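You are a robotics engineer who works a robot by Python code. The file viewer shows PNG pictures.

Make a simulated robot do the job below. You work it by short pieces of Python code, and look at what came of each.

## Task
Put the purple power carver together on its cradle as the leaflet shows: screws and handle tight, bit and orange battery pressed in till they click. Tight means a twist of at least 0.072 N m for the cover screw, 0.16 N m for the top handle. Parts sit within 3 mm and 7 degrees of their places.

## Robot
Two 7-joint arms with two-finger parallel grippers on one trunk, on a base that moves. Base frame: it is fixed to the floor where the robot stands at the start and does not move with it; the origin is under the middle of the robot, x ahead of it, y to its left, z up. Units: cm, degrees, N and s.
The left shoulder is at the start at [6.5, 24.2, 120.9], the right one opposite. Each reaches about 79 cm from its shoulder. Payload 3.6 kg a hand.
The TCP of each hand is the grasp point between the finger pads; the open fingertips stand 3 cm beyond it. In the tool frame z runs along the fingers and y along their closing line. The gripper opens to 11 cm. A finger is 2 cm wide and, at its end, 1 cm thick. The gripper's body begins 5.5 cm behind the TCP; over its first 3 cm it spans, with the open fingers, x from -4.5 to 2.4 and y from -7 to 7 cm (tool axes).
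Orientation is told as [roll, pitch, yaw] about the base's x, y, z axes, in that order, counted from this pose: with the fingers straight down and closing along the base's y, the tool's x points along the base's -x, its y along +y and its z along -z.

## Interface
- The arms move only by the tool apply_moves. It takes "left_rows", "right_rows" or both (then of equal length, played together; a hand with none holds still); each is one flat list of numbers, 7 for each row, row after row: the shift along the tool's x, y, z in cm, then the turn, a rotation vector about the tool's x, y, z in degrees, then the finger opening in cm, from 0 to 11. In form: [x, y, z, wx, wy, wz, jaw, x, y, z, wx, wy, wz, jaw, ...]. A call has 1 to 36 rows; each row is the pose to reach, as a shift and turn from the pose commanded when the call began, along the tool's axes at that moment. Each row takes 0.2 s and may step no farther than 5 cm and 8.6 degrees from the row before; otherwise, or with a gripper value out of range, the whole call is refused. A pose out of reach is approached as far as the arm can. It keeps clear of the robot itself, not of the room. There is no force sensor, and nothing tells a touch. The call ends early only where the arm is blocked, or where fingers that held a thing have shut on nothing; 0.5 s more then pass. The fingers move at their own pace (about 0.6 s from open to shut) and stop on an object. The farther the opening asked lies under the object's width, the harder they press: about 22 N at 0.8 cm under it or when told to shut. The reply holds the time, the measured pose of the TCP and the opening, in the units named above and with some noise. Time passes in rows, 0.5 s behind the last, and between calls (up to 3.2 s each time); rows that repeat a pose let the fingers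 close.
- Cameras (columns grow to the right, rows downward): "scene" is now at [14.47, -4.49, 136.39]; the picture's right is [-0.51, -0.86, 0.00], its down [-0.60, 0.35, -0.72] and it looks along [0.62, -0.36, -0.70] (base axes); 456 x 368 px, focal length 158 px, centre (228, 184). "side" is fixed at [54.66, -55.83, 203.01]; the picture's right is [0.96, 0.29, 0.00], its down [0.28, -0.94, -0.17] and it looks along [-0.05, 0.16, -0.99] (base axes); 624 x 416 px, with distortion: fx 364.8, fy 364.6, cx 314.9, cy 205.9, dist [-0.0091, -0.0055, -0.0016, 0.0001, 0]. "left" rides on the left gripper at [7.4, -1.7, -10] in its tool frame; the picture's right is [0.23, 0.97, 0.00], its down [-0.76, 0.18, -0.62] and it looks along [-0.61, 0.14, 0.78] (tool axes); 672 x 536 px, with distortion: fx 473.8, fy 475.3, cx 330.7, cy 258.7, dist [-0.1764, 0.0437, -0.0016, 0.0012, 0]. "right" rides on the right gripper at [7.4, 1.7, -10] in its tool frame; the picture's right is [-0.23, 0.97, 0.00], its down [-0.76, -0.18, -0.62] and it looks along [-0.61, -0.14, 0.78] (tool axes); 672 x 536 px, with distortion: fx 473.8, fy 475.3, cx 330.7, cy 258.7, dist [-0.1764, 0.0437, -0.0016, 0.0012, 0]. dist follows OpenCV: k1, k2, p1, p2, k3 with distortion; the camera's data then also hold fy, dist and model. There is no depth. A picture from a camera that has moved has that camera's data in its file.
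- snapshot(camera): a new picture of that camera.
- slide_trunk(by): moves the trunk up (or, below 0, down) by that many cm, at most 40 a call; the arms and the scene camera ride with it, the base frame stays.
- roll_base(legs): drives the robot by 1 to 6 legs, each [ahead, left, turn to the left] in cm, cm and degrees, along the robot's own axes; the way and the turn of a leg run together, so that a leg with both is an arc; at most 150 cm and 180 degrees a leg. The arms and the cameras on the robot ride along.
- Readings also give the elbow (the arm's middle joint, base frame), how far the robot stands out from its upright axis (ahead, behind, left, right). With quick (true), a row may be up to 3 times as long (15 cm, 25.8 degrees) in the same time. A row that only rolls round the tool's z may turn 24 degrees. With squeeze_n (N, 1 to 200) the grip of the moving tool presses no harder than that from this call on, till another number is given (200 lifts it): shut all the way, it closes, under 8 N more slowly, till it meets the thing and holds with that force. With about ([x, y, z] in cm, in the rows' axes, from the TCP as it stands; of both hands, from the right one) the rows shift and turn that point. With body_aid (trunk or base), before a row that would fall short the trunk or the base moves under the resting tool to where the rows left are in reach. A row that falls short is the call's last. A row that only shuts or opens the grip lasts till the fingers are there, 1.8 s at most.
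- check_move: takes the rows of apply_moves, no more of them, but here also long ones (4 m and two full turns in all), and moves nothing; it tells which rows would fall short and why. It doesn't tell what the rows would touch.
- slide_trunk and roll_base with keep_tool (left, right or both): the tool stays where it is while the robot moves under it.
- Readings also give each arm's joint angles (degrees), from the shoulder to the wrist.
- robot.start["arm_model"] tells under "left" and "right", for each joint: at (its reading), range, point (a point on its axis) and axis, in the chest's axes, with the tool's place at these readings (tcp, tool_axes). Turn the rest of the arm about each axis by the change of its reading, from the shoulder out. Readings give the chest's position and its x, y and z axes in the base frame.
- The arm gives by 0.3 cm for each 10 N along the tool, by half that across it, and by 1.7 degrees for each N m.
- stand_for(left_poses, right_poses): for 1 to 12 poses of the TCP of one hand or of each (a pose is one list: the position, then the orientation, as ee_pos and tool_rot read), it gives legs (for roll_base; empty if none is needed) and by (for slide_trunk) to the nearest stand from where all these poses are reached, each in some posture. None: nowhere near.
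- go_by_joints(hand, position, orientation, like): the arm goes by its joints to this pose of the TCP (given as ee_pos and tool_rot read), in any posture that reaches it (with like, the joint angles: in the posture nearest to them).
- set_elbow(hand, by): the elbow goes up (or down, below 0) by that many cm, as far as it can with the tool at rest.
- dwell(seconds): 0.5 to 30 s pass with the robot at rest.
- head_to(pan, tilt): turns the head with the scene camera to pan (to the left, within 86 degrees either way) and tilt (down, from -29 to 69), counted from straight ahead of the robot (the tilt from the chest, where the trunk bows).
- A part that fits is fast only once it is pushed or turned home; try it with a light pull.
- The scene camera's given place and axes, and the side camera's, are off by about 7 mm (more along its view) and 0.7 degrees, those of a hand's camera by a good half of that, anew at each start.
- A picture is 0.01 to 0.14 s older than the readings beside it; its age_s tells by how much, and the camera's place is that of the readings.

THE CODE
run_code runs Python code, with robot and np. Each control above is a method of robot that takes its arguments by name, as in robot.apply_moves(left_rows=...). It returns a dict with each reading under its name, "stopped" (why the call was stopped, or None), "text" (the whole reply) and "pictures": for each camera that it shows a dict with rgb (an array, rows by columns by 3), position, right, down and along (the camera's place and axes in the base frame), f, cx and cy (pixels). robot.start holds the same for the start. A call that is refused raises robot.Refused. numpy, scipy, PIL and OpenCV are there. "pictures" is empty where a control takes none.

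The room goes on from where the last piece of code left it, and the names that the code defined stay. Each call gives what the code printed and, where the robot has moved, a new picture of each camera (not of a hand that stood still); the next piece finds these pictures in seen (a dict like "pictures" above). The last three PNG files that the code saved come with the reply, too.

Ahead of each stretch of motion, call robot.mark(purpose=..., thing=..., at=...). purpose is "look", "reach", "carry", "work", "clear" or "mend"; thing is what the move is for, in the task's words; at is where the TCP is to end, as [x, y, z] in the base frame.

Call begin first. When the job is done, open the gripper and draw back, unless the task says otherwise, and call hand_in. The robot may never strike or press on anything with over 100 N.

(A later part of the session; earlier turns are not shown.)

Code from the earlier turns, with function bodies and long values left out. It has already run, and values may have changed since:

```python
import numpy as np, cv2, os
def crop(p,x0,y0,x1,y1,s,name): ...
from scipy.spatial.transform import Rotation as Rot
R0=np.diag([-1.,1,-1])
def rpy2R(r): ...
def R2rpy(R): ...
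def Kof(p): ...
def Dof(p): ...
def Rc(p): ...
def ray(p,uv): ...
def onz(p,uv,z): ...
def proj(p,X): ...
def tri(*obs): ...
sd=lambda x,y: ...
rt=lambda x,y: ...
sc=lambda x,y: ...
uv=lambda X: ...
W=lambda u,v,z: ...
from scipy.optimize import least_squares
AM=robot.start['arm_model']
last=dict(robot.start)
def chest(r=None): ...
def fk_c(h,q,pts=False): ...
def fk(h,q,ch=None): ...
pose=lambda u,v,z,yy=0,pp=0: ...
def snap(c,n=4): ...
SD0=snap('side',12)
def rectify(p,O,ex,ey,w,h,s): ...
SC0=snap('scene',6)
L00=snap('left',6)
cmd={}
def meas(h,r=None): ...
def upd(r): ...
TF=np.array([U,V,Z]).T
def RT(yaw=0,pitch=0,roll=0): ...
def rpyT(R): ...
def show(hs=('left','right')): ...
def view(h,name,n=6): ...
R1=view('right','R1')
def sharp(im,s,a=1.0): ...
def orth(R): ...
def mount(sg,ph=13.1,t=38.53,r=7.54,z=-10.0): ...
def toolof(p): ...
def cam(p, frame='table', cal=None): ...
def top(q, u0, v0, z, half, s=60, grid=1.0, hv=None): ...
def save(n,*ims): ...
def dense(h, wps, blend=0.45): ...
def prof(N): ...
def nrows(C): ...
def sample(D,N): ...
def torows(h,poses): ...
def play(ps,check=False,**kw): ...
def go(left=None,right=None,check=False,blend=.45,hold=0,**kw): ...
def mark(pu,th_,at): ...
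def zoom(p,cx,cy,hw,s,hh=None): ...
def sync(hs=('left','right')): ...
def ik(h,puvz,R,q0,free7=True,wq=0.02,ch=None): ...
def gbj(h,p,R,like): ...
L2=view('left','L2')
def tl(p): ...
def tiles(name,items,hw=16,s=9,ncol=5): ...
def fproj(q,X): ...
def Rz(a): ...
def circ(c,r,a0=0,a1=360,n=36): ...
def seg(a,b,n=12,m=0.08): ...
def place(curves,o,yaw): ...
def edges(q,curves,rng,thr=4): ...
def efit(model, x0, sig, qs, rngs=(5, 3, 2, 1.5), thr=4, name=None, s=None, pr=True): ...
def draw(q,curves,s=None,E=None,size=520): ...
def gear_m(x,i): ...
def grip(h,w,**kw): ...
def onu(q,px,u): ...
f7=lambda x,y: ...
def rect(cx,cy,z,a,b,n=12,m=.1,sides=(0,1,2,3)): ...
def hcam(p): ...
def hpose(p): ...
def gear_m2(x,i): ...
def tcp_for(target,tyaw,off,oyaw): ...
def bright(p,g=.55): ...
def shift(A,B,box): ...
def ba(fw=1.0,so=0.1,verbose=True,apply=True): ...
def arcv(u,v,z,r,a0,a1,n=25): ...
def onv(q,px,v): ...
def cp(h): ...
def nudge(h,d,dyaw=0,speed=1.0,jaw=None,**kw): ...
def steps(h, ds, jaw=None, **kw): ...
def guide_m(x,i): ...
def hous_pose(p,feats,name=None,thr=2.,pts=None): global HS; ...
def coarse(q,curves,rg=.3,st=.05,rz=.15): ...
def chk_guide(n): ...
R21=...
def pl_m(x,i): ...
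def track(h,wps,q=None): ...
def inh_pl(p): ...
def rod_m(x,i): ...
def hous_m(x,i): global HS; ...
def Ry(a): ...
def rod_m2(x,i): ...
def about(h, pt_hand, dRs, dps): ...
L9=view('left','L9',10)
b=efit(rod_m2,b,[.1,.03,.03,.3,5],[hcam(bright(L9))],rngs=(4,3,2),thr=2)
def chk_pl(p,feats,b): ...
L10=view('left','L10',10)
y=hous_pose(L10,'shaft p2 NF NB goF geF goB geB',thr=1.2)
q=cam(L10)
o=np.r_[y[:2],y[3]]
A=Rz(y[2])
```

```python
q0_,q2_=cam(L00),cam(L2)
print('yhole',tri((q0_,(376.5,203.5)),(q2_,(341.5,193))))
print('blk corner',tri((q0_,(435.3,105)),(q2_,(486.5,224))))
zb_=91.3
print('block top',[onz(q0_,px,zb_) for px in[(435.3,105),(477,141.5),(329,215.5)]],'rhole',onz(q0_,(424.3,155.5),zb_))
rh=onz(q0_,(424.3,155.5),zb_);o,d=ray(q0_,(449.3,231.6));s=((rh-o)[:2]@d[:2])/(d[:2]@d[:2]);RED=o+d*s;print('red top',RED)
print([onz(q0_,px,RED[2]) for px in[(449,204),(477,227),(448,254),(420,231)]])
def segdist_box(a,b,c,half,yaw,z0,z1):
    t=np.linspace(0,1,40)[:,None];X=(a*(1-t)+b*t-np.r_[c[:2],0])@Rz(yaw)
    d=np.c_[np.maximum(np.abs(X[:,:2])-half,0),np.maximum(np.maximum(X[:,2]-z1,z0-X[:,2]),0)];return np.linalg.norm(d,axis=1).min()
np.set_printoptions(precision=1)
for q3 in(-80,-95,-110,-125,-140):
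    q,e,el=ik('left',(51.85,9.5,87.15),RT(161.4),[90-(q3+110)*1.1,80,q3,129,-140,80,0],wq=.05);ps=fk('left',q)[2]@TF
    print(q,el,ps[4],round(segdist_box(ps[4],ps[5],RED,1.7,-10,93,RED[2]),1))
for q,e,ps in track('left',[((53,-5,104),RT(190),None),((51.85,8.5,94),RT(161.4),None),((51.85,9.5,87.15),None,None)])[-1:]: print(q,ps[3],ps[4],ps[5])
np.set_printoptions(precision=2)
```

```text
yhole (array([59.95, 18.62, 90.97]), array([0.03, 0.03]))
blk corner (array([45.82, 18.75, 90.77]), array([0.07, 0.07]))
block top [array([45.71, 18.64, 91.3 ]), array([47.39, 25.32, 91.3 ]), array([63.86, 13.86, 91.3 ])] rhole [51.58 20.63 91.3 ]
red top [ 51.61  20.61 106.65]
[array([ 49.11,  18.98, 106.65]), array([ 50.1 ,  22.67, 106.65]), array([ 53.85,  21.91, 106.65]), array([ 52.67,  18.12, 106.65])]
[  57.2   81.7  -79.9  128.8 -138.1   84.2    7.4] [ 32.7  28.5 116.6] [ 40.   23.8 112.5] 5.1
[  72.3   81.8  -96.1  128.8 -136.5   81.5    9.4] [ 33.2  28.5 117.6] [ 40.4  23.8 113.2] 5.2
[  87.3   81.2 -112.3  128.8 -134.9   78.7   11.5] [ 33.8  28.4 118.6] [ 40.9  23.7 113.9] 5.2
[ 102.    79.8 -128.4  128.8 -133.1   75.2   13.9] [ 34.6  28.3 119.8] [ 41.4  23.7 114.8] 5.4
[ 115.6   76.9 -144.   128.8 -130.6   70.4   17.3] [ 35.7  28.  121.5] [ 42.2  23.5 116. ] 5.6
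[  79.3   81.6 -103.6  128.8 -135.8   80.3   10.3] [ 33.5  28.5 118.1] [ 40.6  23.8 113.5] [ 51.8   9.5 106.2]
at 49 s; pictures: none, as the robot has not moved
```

```python
def ike(h,puvz,R,q0,ez,ch=None):
    tp=TF@np.array(puvz,float);rg=np.array(AM[h]['range'],float).copy();rg[6]=[-720,720]
    q0=np.clip(np.array(q0,float),rg[:,0]+.5,rg[:,1]-.5)
    def f(q):
        p,Q,ps=fk(h,q,ch)
        return np.r_[p-tp,np.degrees(Rot.from_matrix(Q@R.T).as_rotvec())*.5,.1*(ps[3,2]-ez),.0005*(q-q0)]
    s=least_squares(f,q0,bounds=(rg[:,0],rg[:,1]));return s.x,np.linalg.norm(s.fun[:6]),fk(h,s.x,ch)[2]@TF
np.set_printoptions(precision=1)
q=np.array([100,80,-120,129,-135,78,11.])
for ez in(120,123,126,129,132):
    q,e,ps=ike('left',(51.85,9.5,87.15),RT(161.4),q,ez);print(q,round(e,2),ps[3],round(segdist_box(ps[4],ps[5],RED,1.95,-14,93,RED[2]),1))
q=np.array([80,80,-103,129,-135,78,11.])
for yaw,pt in((161.4,0),(161.4,8),(161.4,12),(71.4,-10),(71.4,-20)):
    R=RT(yaw,pt);q,e,ps=ike('left',np.array((51.85,9.5,84.15))-3*(TF.T@R[:,2]),R,q,118);print(yaw,pt,q,round(e,2),ps[3],ps[5],round(segdist_box(ps[4],ps[5],RED,1.95,-14,93,RED[2]),1))
c,C=chest()
for du,dv,dz in((0,-6,0),(0,-12,0),(-6,0,0),(0,0,8),(0,0,15)):
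    q,e,el=ik('left',(51.85,9.5,87.15),RT(161.4),[80,80,-103,129,-135,78,11.],ch=(c+W(du,dv,dz),C));ps=fk('left',q,(c+W(du,dv,dz),C))[2]@TF
    print((du,dv,dz),q,round(e,2),ps[3],round(segdist_box(ps[4],ps[5],RED,1.95,-14,93,RED[2]),1))
np.set_printoptions(precision=2)
C10=view('scene','C10',6);S10=view('side','S10',6)
ps=fk('left',last['left_joint angles'])[2]@TF
def over(p,pts,s,box):
    im=zoom(p,*box[:3],s,box[3]);o=np.array([int(box[0]-box[2]),int(box[1]-box[3])])
    q=cam(p)
    for X,rr in pts:
        x=fproj(q,X);rp=rr*q['f']/((X-q['position'])@q['along']);cv2.circle(im,tuple(((x-o)*s).astype(int)),int(rp*s),(255,0,0),1)
    return im
save('a.png',over(S10,[(ps[4]*(1-t)+ps[5]*t,4) for t in(0,.33,.66,1)]+[(ps[3],4)],6,(350,150,60,85)))
```

```text
[ 103.6   79.5 -130.2  128.8 -132.8   74.8   14.3] 0.0 [ 34.7  28.3 120. ] 5.2
[ 118.1   76.  -147.   128.8 -129.9   69.1   18.2] 0.01 [ 36.1  27.9 121.9] 5.6
[ 118.1   75.9 -147.   128.8 -129.9   69.1   18.3] 0.03 [ 36.1  27.9 122. ] 5.6
[ 118.1   75.9 -147.   128.8 -129.9   69.1   18.3] 0.05 [ 36.1  27.9 122. ] 5.6
[ 118.1   75.8 -147.   128.8 -129.8   69.1   18.3] 0.06 [ 36.2  27.9 122. ] 5.6
161.4 0 [  78.4   81.6 -102.7  128.8 -135.9   80.4   10.2] 0.0 [ 33.5  28.5 118. ] [ 51.8   9.5 106.2] 5.0
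161.4 8 [  49.    86.8  -75.6  132.7 -140.8   71.7   14.1] 0.0 [ 30.3  29.  118.1] [ 48.9  10.5 105.9] 6.1
161.4 12 [ -10.1   87.6  -18.   134.2 -143.5   67.1   16.1] 0.0 [ 28.7  29.1 118.1] [ 47.5  11.  105.7] 6.7
71.4 -10 [  86.1   76.7 -113.5  133.2 -150.5   89.   -70.2] 0.0 [ 36.1  27.8 118. ] [ 50.6   5.9 105.8] 6.4
71.4 -20 [  91.2   69.  -123.1  135.7 -163.1   99.3  -62.1] 0.0 [ 39.9  26.3 118. ] [ 49.4   2.4 104.8] 6.7
(0, -6, 0) [  79.7   88.6 -103.3  122.8 -129.7   76.4   -2.1] 0.0 [ 29.9  23.1 119.3] 6.7
(0, -12, 0) [  80.1   93.  -103.   114.6 -123.2   73.6  -14.9] 0.0 [ 27.7  17.3 120. ] 8.2
(-6, 0, 0) [  81.5   73.4 -101.4  117.4 -130.4   81.7    5.3] 0.0 [ 31.8  27.1 117.3] 5.4
(0, 0, 8) [  71.5   73.8 -109.2  118.5 -139.6   66.6   18.5] 0.0 [ 36.5  27.2 123.2] 5.8
(0, 0, 15) [  64.4   65.6 -111.6  106.6 -140.7   55.8   24.3] 0.0 [ 39.1  25.3 126.8] 6.7
at 49 s; pictures: a.png
```

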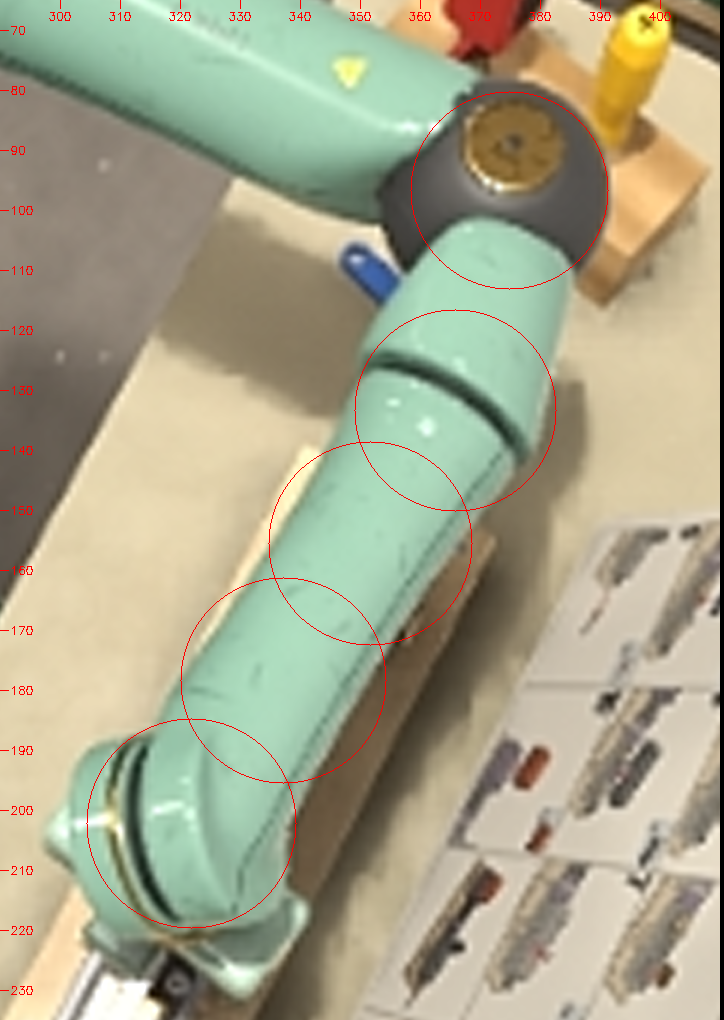

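```python
Lw=[((54,-8,103),RT(200),None),((52,8.5,98),RT(163),None),((52,9.3,92),RT(161.4),3.2,2.5)]
print([(np.round(ps[3]).tolist(),round(segdist_box(ps[4],ps[5],RED,1.95,-14,93,RED[2]),1)) for q,e,ps in track('left',Lw)])
mark('reach','blue link',(51.85,9.5,87.2))
r=go(left=Lw)
L11=view('left','L11',10);tl(L11)
def link_m(x,i):
    u,v,z,yaw,d,ro,rh,H=x
    c=[circ((d/2,0,0),ro,-80,80,20),circ((-d/2,0,0),ro,100,260,20),circ((d/2,0,0),rh),circ((-d/2,0,0),rh),circ((-d/2,0,-H),ro,130,230,14)]
    if LS: c+=[seg((-d/2,s*ro,0),(d/2,s*ro,0),16) for s in(1,-1)]
    return place(c,(u,v,z),yaw)
LS=True
xl=efit(link_m,[51.85,9.5,84.65,161.4,3.8,.85,.45,.5],[.3,.3,.3,3,.002,.1,.05,.2],[cam(L11)],rngs=(5,3,2,1.5),name='a.png')
ps=fk('left',last['left_joint angles'])[2]@TF;print(segdist_box(ps[4],ps[5],RED,1.95,-14,93,RED[2]))
```

```text
[([58.0, 0.0, 121.0], np.float64(31.5)), ([57.0, 6.0, 121.0], np.float64(26.8)), ([54.0, 13.0, 121.0], np.float64(20.9)), ([49.0, 20.0, 121.0], np.float64(16.2)), ([41.0, 26.0, 120.0], np.float64(13.7)), ([33.0, 29.0, 120.0], np.float64(12.3)), ([32.0, 29.0, 120.0], np.float64(9.3)), ([32.0, 29.0, 119.0], np.float64(7.8))]
t 53.0 stopped None
left uvz [52.12  9.59 91.81] rpyT [ -0.2   0.  161.7] w 3.17 err [ 0.12  0.29 -0.19] [ 0.19 -0.06  0.3 ] 
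   q [99.5, 84.3, -115.3, 132.8, -131.5, 87.1, 6.8] elb [ 32.14  28.88 119.88]
tool [52.13  9.64 91.86] [ -0.18   0.11 161.71] vs cmd [ 0.13  0.34 -0.14] [ 0.14 -0.16  0.31] w 3.17
fit [51.728, 9.617, 84.267, 161.174, 3.8, 0.888, 0.45, 0.803] 
  +- [0.021, 0.004, 0.043, 0.116, 0.002, 0.005, 0.004, 0.035] med px 0.15 n 166
7.81226255196613
at 53 s; pictures: scene, left, side, a.png
```

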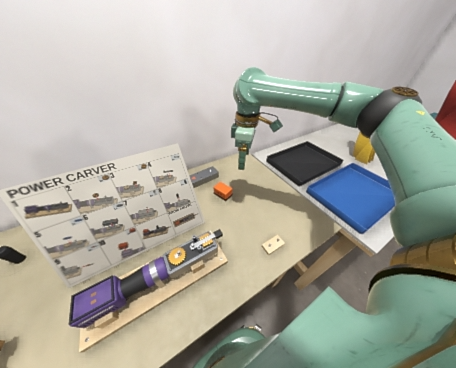

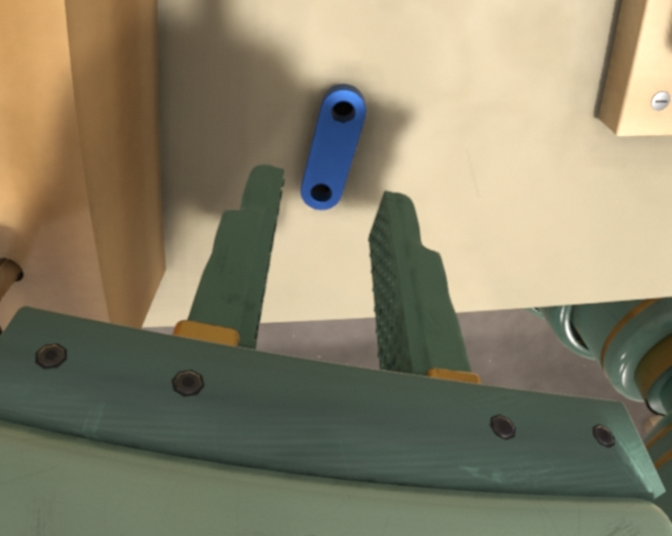

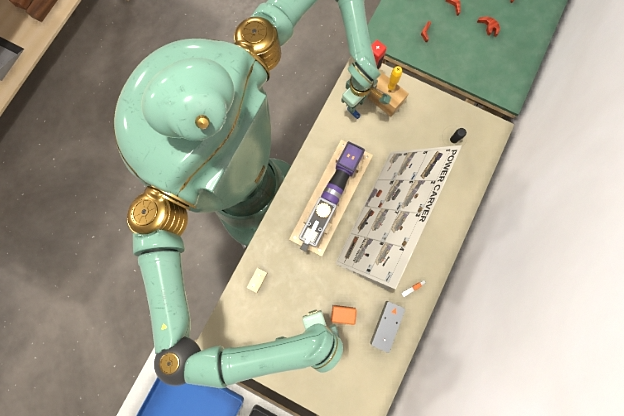

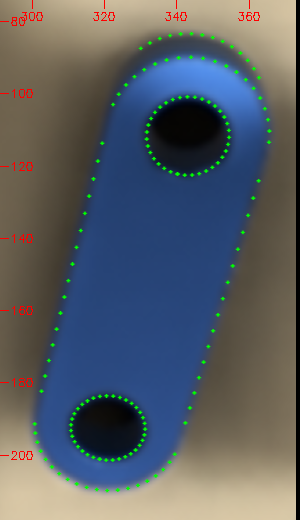

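```python
xl=efit(link_m,[51.85,9.55,84.65,161.3,3.75,.87,.445,.7],[.3,.3,.3,3,.1,.1,.05,.2],[cam(L11),cam(L2),cam(L00)],rngs=(3,2,1.5))
r=go(left=[((51.85,9.35,87.35),RT(161.1),None,1.5)])
L12=view('left','L12',10);tl(L12)
xl2=efit(link_m,xl,[.3,.3,.3,3,.1,.1,.05,.2],[cam(L12),cam(L11),cam(L2)],rngs=(5,3,2,1.5),name='a.png')
xl3=efit(link_m,np.r_[xl2[:4],3.7,xl2[5:]],[.3,.3,.3,3,.002,.1,.05,.2],[cam(L12)],rngs=(5,3,2,1.5))
ps=fk('left',last['left_joint angles'])[2]@TF;print(segdist_box(ps[4],ps[5],RED,1.95,-14,93,RED[2]))
```

```text
fit [51.875, 9.593, 84.572, 161.137, 3.736, 0.872, 0.44, 0.789] 
  +- [0.008, 0.004, 0.018, 0.117, 0.009, 0.004, 0.004, 0.032] med px 0.27 n 465
t 54.4 stopped None
left uvz [51.66  9.51 87.29] rpyT [ -0.2   0.  161.1] w 3.17 err [-0.19  0.16 -0.06] [ 0.19 -0.06  0.  ] 
   q [92.5, 81.0, -117.8, 129.2, -134.7, 78.1, 12.1] elb [ 33.97  28.36 119.14]
tool [51.76  9.43 87.41] [ -0.13  -0.03 161.23] vs cmd [-0.09  0.08  0.06] [ 0.14 -0.01  0.13] w 3.17
fit [51.702, 9.619, 84.211, 161.239, 3.802, 0.894, 0.45, 0.804] 
  +- [0.014, 0.004, 0.029, 0.105, 0.009, 0.004, 0.003, 0.028] med px 0.18 n 353
fit [51.847, 9.477, 84.851, 161.212, 3.7, 0.862, 0.446, 0.791] 
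  +- [0.017, 0.003, 0.027, 0.094, 0.002, 0.004, 0.003, 0.02] med px 0.16 n 166
5.154786717839549
at 54 s; pictures: scene, left, side, a.png
```

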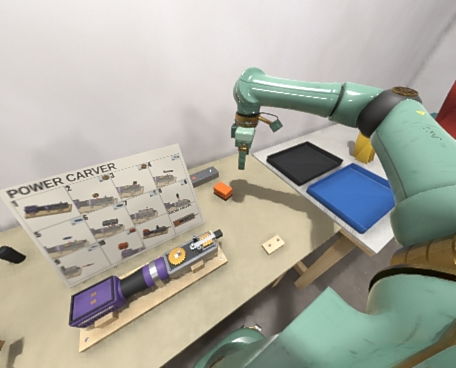

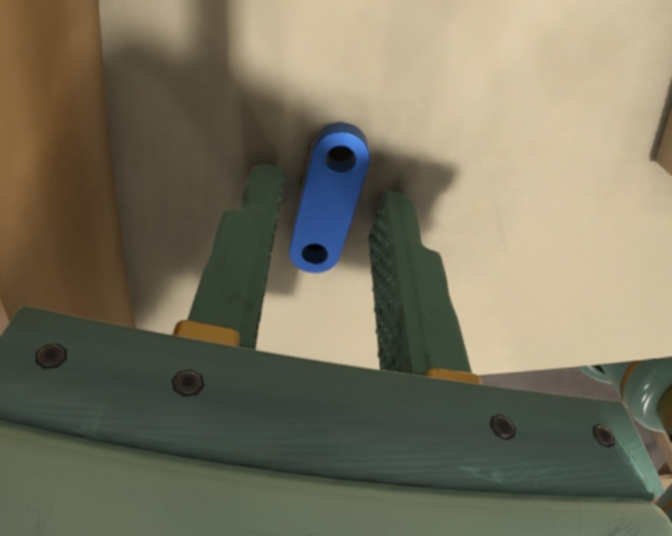

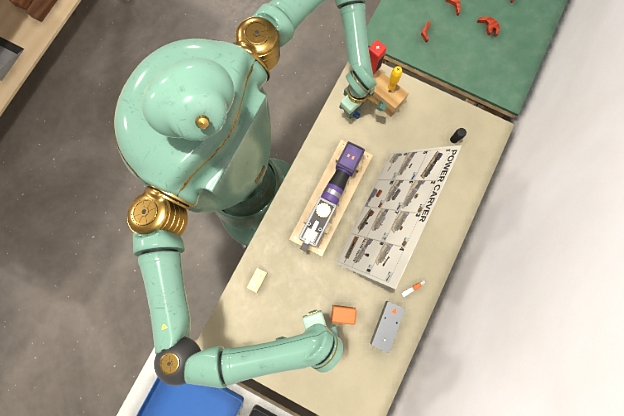

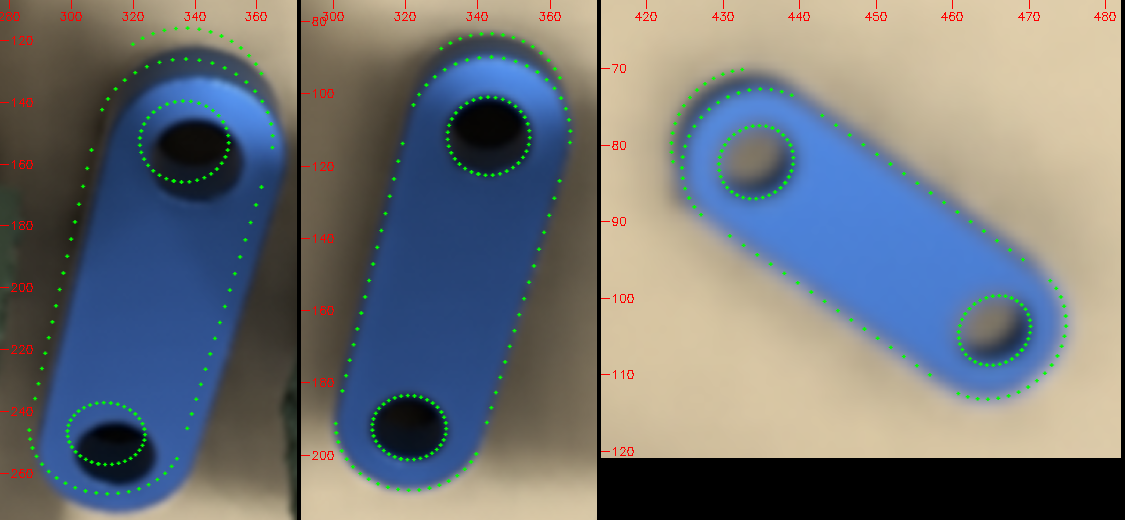

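```python
r=steps('left',[(.05,.02,-.3),(.05,.02,-.32,0,.9),(.05,.02,-.32)])
L13=view('left','L13',10);tl(L13)
LS=False
lh=efit(link_m,[0,0,-2.5,0,3.8,.885,.45,.8],[.3,.3,.3,3,.002,.1,.05,.2],[hcam(L13)],rngs=(6,4,2,1.5),name='a.png')
```

```text
t 55.6 stopped None
left uvz [51.77  9.47 86.89] rpyT [ -0.1   0.1 161.1] w 1.73 err [-0.13  0.1  -0.14] [ 0.06 -0.13  0.  ] 
   q [92.0, 80.7, -117.9, 128.7, -134.7, 77.4, 12.3] elb [ 34.25  28.28 119.31]
tool [51.81  9.44 87.1 ] [ -0.13  -0.03 161.19] vs cmd [-0.09  0.07  0.07] [ 0.13 -0.01  0.09] w 1.73
fit [0.158, 0.033, -2.537, 0.003, 3.8, 0.879, 0.457, 0.785] 
  +- [0.019, 0.006, 0.031, 0.115, 0.002, 0.007, 0.003, 0.023] med px 0.18 n 127
at 56 s; pictures: scene, left, side, a.png
```

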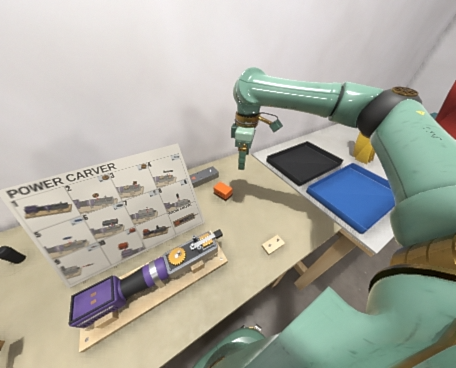

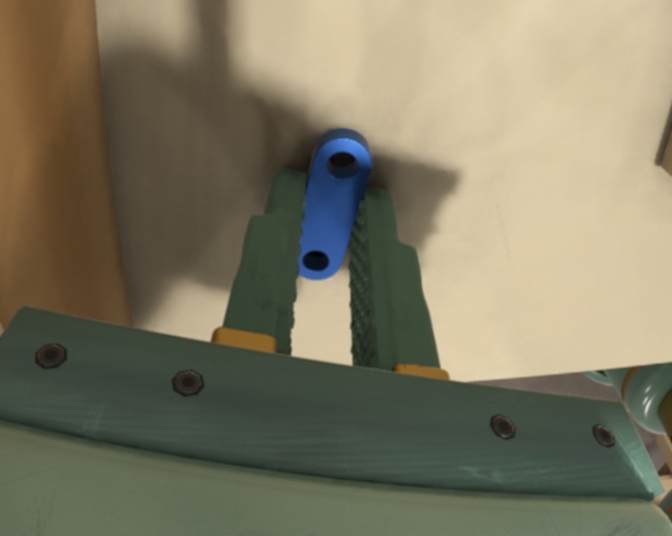

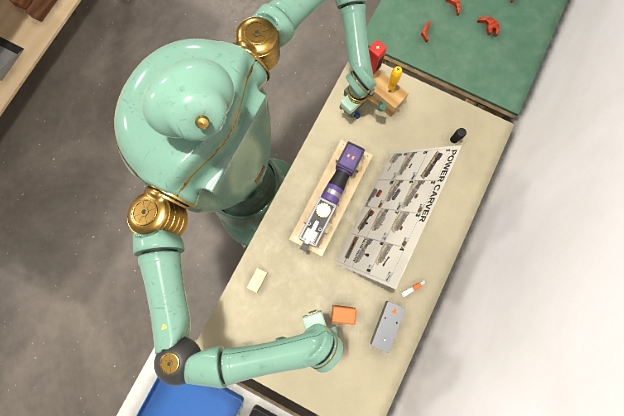

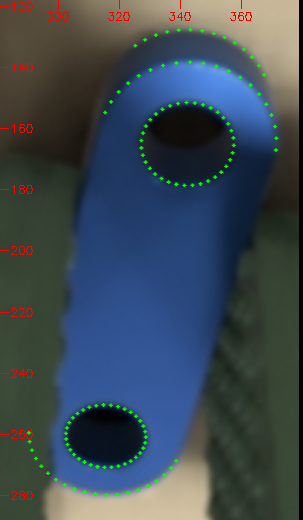

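```python
mark('carry','blue link',(58.35,-30.1,96))
Lw=[((51.9,8.3,93),None,None,3.),((52.5,2,102),RT(152),None),((58,-27,103),RT(93),None),((58.45,-30.15,100.5),RT(89.9),None,3.),((58.45,-30.15,98.1),None,None,1.5)]
print([(np.round(ps[3]).tolist(),round(float(segdist_box(ps[4],ps[5],RED,1.95,-14,93,RED[2])),1)) for q,e,ps in track('left',Lw)])
r=go(left=Lw)
L14=view('left','L14',12);tl(L14)
lh=efit(link_m,[0,0,-2.3,0,3.73,.865,.447,.78],[.3,.3,.3,3,.002,.1,.05,.2],[hcam(L14)],rngs=(6,4,2,1.5))
save('a.png',zoom(bright(L14,.65),335,170,120,3.4,160))
```

```text
[([34.0, 29.0, 119.0], 6.5), ([34.0, 29.0, 120.0], 10.8), ([41.0, 26.0, 123.0], 16.0), ([50.0, 19.0, 125.0], 19.1), ([56.0, 10.0, 125.0], 25.5), ([58.0, 1.0, 125.0], 32.4), ([58.0, -2.0, 123.0], 33.5), ([58.0, -2.0, 122.0], 33.2)]
t 59.4 stopped None
left uvz [ 58.28 -30.2   98.13] rpyT [-0.2  0.1 90.1] w 1.73 err [-0.17 -0.05  0.03] [-0.1 -0.2  0.2] 
   q [104.7, 4.7, -104.3, 102.2, -112.1, 89.5, -20.6] elb [ 57.78  -2.2  124.11]
tool [ 58.23 -30.07  98.18] [-0.21 -0.08 90.02] vs cmd [-0.22  0.08  0.08] [ 0.08 -0.21  0.12] w 1.73
fit [0.05, -0.004, -2.354, -0.608, 3.73, 0.881, 0.45, 0.79] 
  +- [0.03, 0.01, 0.046, 0.181, 0.002, 0.009, 0.007, 0.027] med px 0.41 n 123
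at 59 s; pictures: scene, left, side, a.png
```

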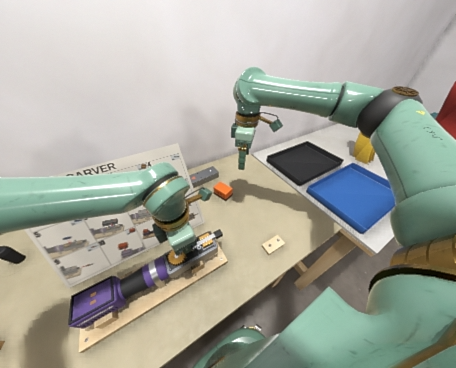

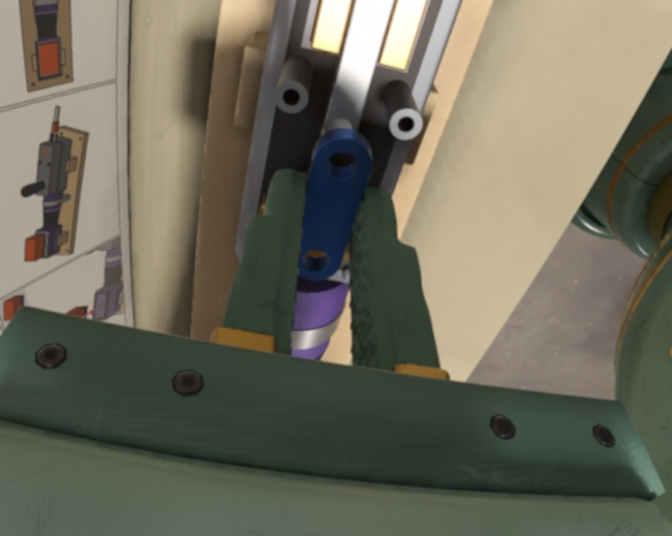

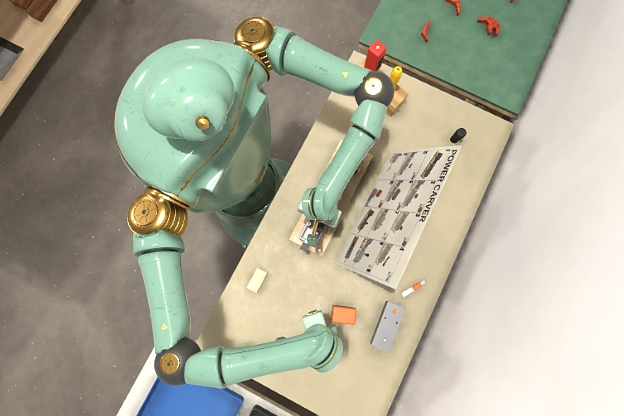

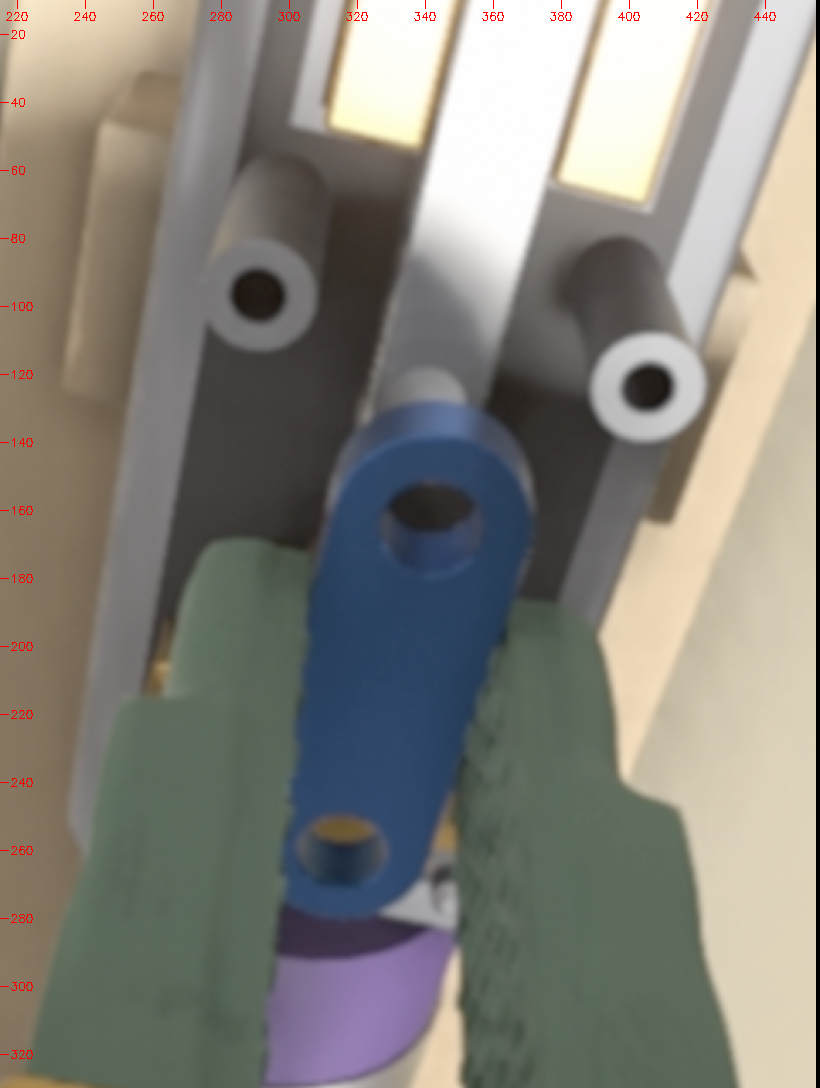

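```python
lh=efit(link_m,[0,0,-2.3,0,3.73,.865,.447,.78],[.3,.3,.3,.1,.002,.1,.05,.2],[hcam(L13)],rngs=(6,4,2,1.5))
def chk_link(p):
    y=hous_pose(p,'p1 p2 goF goB geF geB',name='b.png',thr=1.5);t,R=hpose(p)
    o=np.r_[y[:2],y[3]];A=Rz(y[2]);f=lambda x:A.T@(t+R@(lh[:3]+Rz(lh[3])@np.array([x,0,-lh[7]]))-o)
    a,b=f(1.865),f(-1.865);m=(a+b)/2;print('holes',a,b);d=A@np.array([2.81-m[0],-m[1],0]);print('move',d,'gap',m[2]-94.0);return d,m[2]-94.0
d,gap=chk_link(L14)
r=steps('left',[(d[0],d[1],-(gap-.15)*.55),(d[0],d[1],-(gap-.15))])
L15=view('left','L15',12);tl(L15);d,gap=chk_link(L15)
save('a.png',zoom(bright(L15,.5),335,200,60,6,90))
```

```text
fit [0.006, 0.001, -2.302, 0.001, 3.73, 0.864, 0.449, 0.77] 
  +- [0.019, 0.006, 0.031, 0.075, 0.002, 0.007, 0.003, 0.022] med px 0.18 n 127
fit [58.281, -26.997, -90.058, -0.204] 
  +- [0.011, 0.009, 0.089, 0.025] med px 0.41 n 155
holes [ 1.2  -0.04 95.32] [ 4.93 -0.03 95.31]
move [0.04 0.25 0.  ] gap 1.3169329009833035
t 60.2 stopped None
left uvz [ 58.41 -29.71  97.24] rpyT [-0.3  0.1 90.1] w 1.73 err [-0.07  0.18  0.31] [-0.1 -0.3  0.2] 
   q [103.7, 5.2, -105.2, 102.3, -112.9, 88.6, -20.5] elb [ 58.02  -1.76 123.55]
tool [ 58.41 -29.89  97.27] [-0.34 -0.07 90.17] vs cmd [-0.07  0.01  0.34] [ 0.08 -0.34  0.27] w 1.73
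fit [58.359, -27.237, -89.953, -0.085] 
  +- [0.011, 0.009, 0.091, 0.025] med px 0.61 n 181
holes [ 0.78  0.07 94.29] [ 4.51  0.07 94.28]
move [-0.07 -0.17  0.  ] gap 0.2832158747935125
at 60 s; pictures: scene, left, side, b.png, a.png
```

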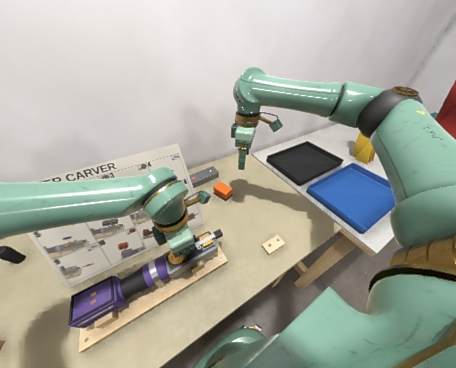

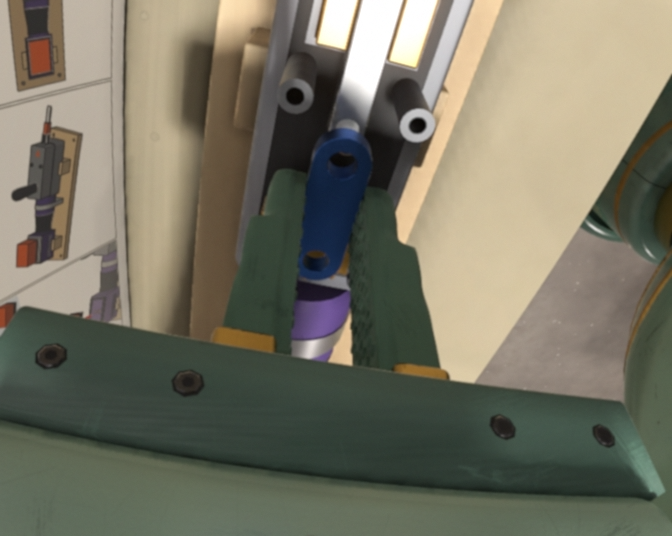

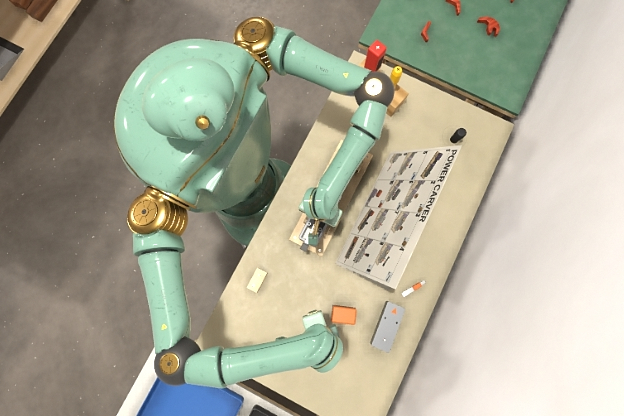

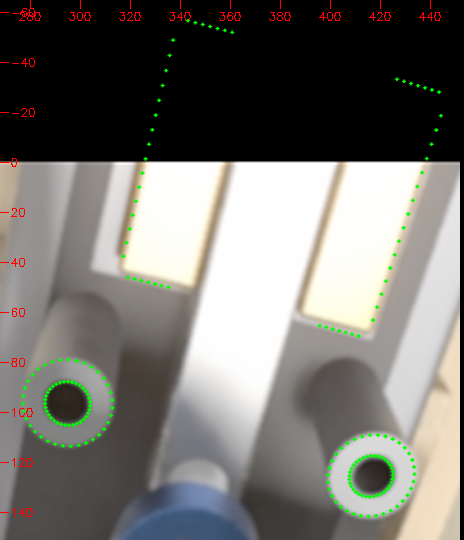

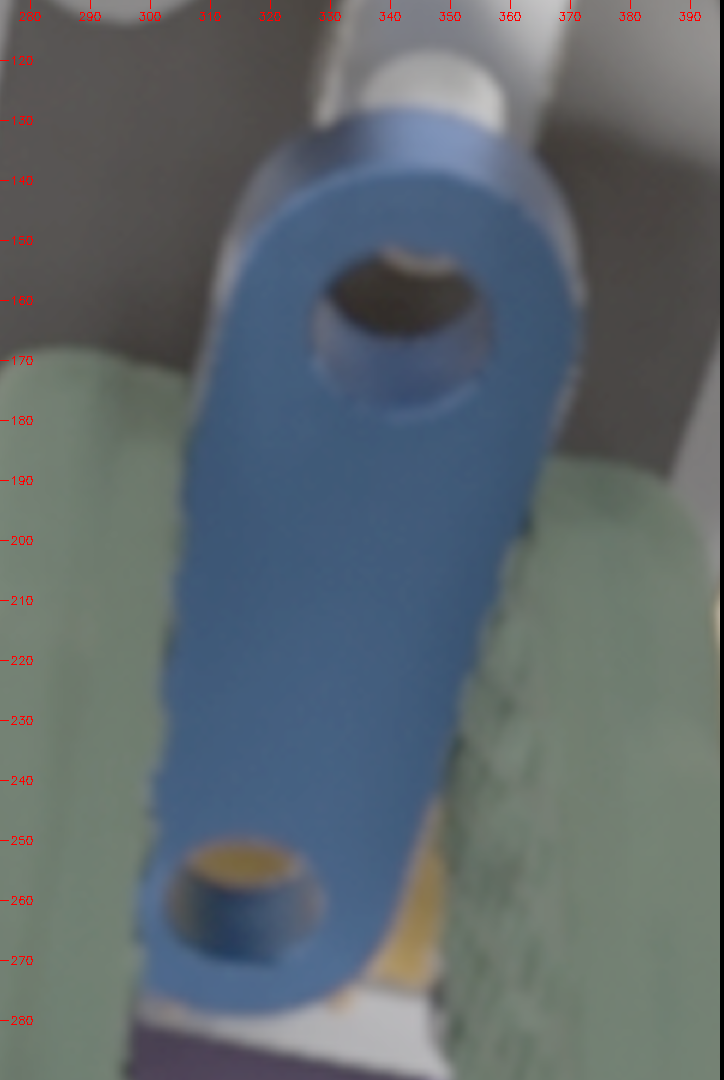

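```python
r=steps('left',[(0,0,.35),(-.08,-.21,.35),(-.08,-.21,.2)])
L16=view('left','L16',12);tl(L16);d,gap=chk_link(L16)
save('a.png',zoom(bright(L16,.5),335,200,60,6,90))
```

```text
t 61.0 stopped None
left uvz [ 58.27 -30.03  97.22] rpyT [-0.2  0.1 90.1] w 1.73 err [-0.14  0.07  0.09] [-0.1 -0.2  0.2] 
   q [103.7, 4.8, -105.1, 102.2, -112.9, 88.6, -20.2] elb [ 58.01  -2.22 123.55]
tool [ 58.23 -29.99  97.18] [-0.15 -0.03 90.01] vs cmd [-0.18  0.12  0.05] [ 0.03 -0.15  0.11] w 1.73
fit [58.263, -27.079, -90.072, -0.166] 
  +- [0.011, 0.009, 0.089, 0.022] med px 0.44 n 164
holes [ 1.04 -0.03 94.27] [ 4.77 -0.02 94.27]
move [0.03 0.09 0.  ] gap 0.27285712297558007
at 61 s; pictures: scene, side, b.png, a.png
```

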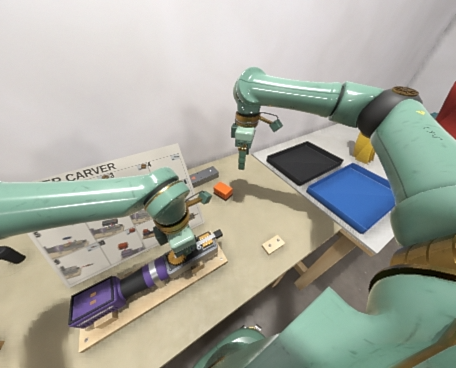

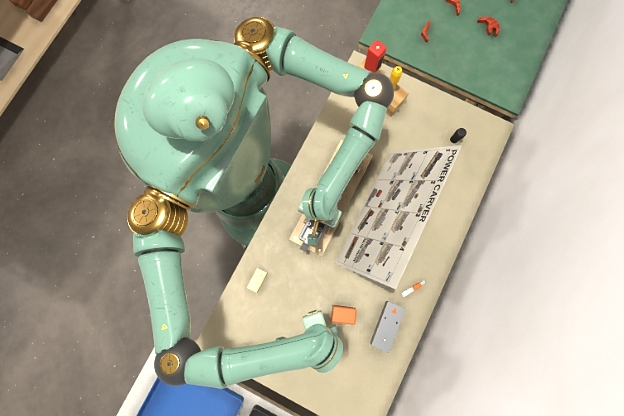

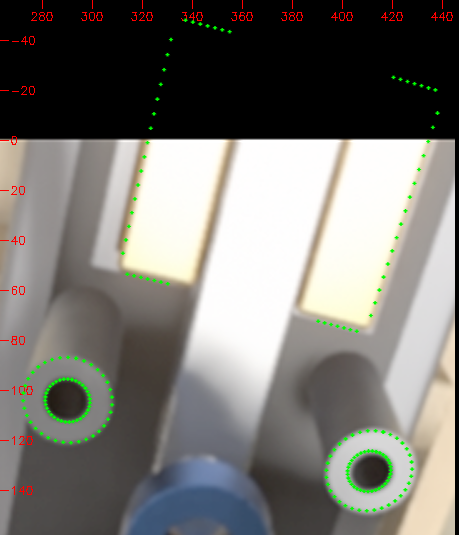

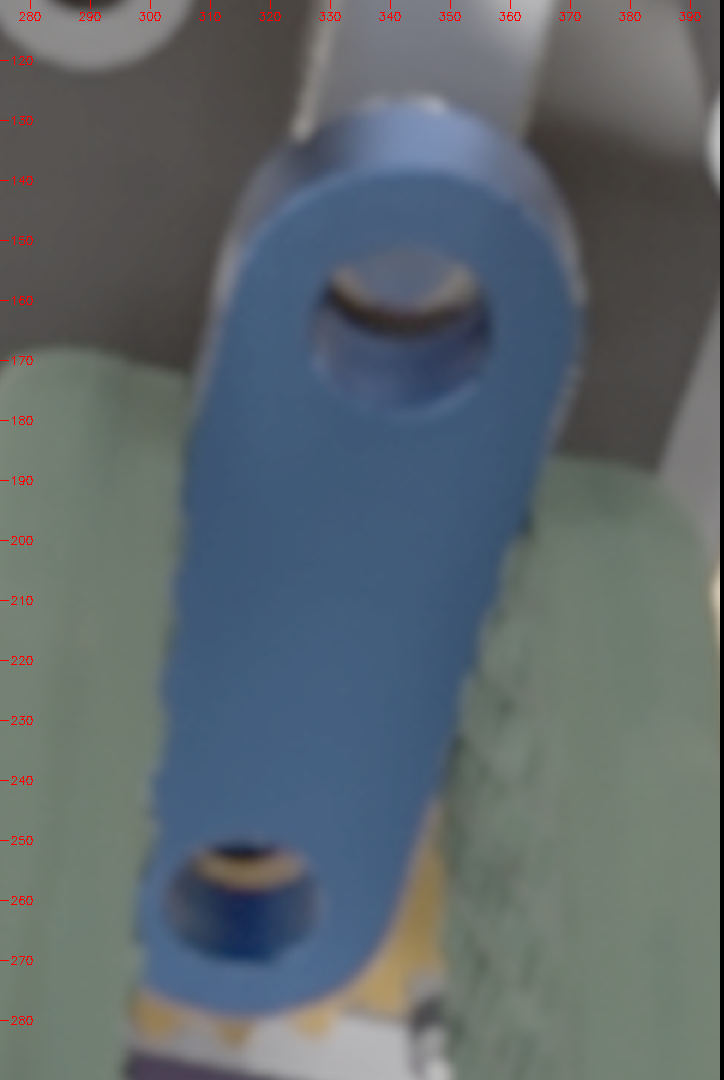

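```python
r=steps('left',[(.02,0,-.25),(.02,0,-.55),(.02,0,-.85),(.02,0,-1.05)])
L17=view('left','L17',12);tl(L17);d,gap=chk_link(L17)
save('a.png',zoom(bright(L17,.5),335,200,60,6,90))
```

```text
t 62.2 stopped None
left uvz [ 58.33 -30.11  96.04] rpyT [-0.2  0.1 90.2] w 1.73 err [-0.09 -0.01 -0.04] [-0.1 -0.2  0.3] 
   q [102.5, 4.5, -106.0, 101.6, -113.7, 87.7, -19.9] elb [ 57.94  -1.91 123.02]
tool [ 58.4  -30.08  96.23] [-0.06 -0.06 90.1 ] vs cmd [-0.03  0.03  0.14] [ 0.06 -0.06  0.2 ] w 1.73
fit [58.365, -27.199, -90.04, -0.054] 
  +- [0.011, 0.009, 0.088, 0.02] med px 0.5 n 166
holes [ 1.01  0.03 93.21] [ 4.74  0.04 93.21]
move [-0.04  0.06  0.  ] gap -0.7916671928803964
at 62 s; pictures: scene, left, side, b.png, a.png
```

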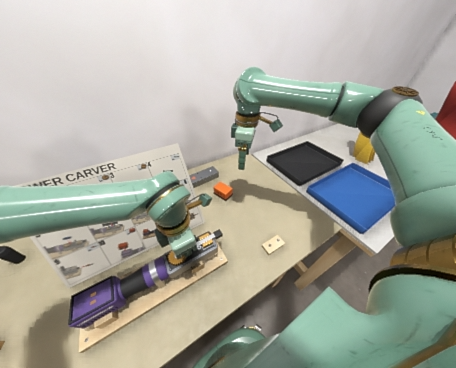

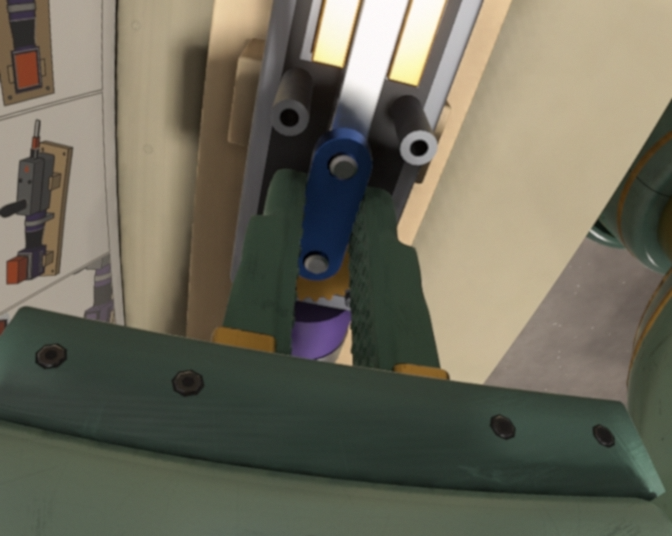

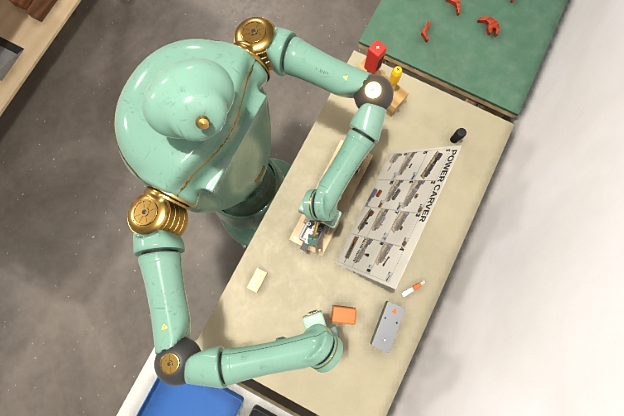

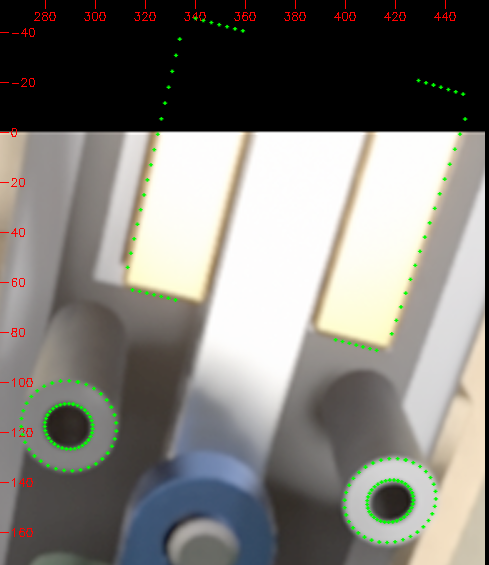

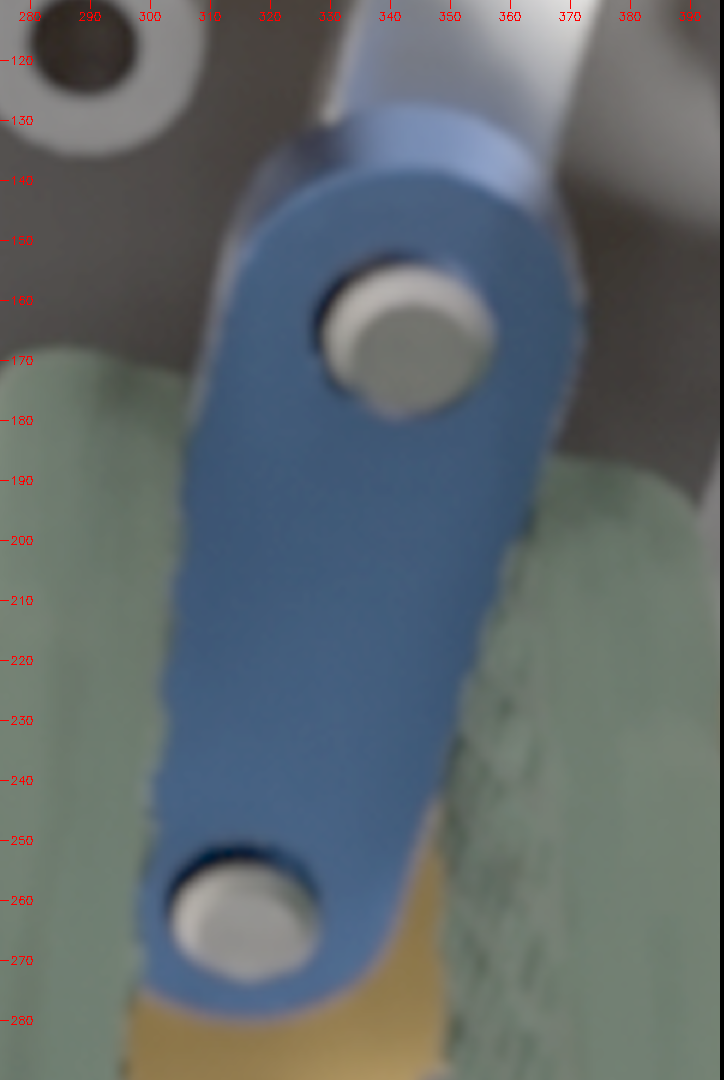

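```python
q=cam(R21)
print('stand rear',onz(q,(410,298),84),'cover',[tri((q,a),(cam(R1),b)) for a,b in[((326.3,299),(560,305.5)),((307.3,325.5),(559.3,323.8)),((251,300),(518.5,331))]])
mark('clear','blue link',(57.5,-28,106))
r=steps('left',[(0,0,0,0,2.9),(0,0,.1),(0,0,1.2),(0,0,3.5),(-.3,.5,7),(-1,2,10)])
L18=view('left','L18',6)
mark('reach','cover',(92,-49.5,88))
r=upd(robot.slide_trunk(by=-2.5));print(r['text']);sync();show()
save('a.png',zoom(bright(L18,.7),335,130,100,3.5,130))
```

```text
stand rear [ 88.5  -39.62  84.  ] cover [(array([ 90.24, -47.78,  87.04]), array([0.06, 0.06])), (array([ 94.02, -47.49,  86.95]), array([0.06, 0.06])), (array([ 93.02, -53.52,  87.75]), array([0., 0.]))]
t 64.2 stopped None
left uvz [ 57.39 -28.06 106.05] rpyT [-0.2  0.1 90.1] w 2.93 err [-0.03  0.04 -0.03] [-0.1 -0.2  0.2] 
   q [113.7, 9.8, -98.4, 107.5, -105.2, 95.9, -23.9] elb [ 56.93   0.55 129.59]
t: 65.2
left_ee_pos: [51.13, -38.2, 103.57]
left_tool_rot: [-0.2, 0.1, 79.6]
left_width: 2.93
left_joint angles: [117.5, 9.5, -100.3, 109.1, -102.1, 92.8, -21.7]
left_elbow: [56.35, -10.33, 127.98]
right_ee_pos: [60.07, -70.19, 104.61]
right_tool_rot: [0.0, -0.2, 34.4]
right_width: 7.97
right_joint angles: [105.2, 55.1, -89.8, 94.6, 133.5, -116.9, 34.2]
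right_elbow: [33.63, -81.98, 120.88]
trunk travel left (down, up): [-30.0, 46.3]
robot x, y, heading: [15.45, -29.18, -10.4]
stands out: [57.0, 31.3, 32.5, 54.7]
chest position: [20.42, -30.46, 118.56]
chest axes: [[0.9732, -0.1762, -0.1475], [0.1782, 0.984, 0.0001], [0.1451, -0.0264, 0.9891]]
head pan, tilt: [-30.6, 44.2]
t 65.2 stopped None
left uvz [ 57.28 -28.14 103.57] rpyT [-0.2  0.1 90.2] w 2.93 err [ 0.02 -0.08 -0.08] [-0.13  0.02  0.12] 
   q [117.5, 9.5, -100.3, 109.1, -102.1, 92.8, -21.7] elb [ 57.29   0.21 127.98]
right uvz [ 71.96 -57.94 104.61] rpyT [-0.  -0.2 45. ] w 7.97 err [-0.03 -0.01 -0.03] [-0.09  0.07  0.1 ] 
   q [105.2, 55.1, -89.8, 94.6, 133.5, -116.9, 34.2] elb [ 48.14 -74.39 120.88]
at 65 s; pictures: scene, right, left, side, a.png
```

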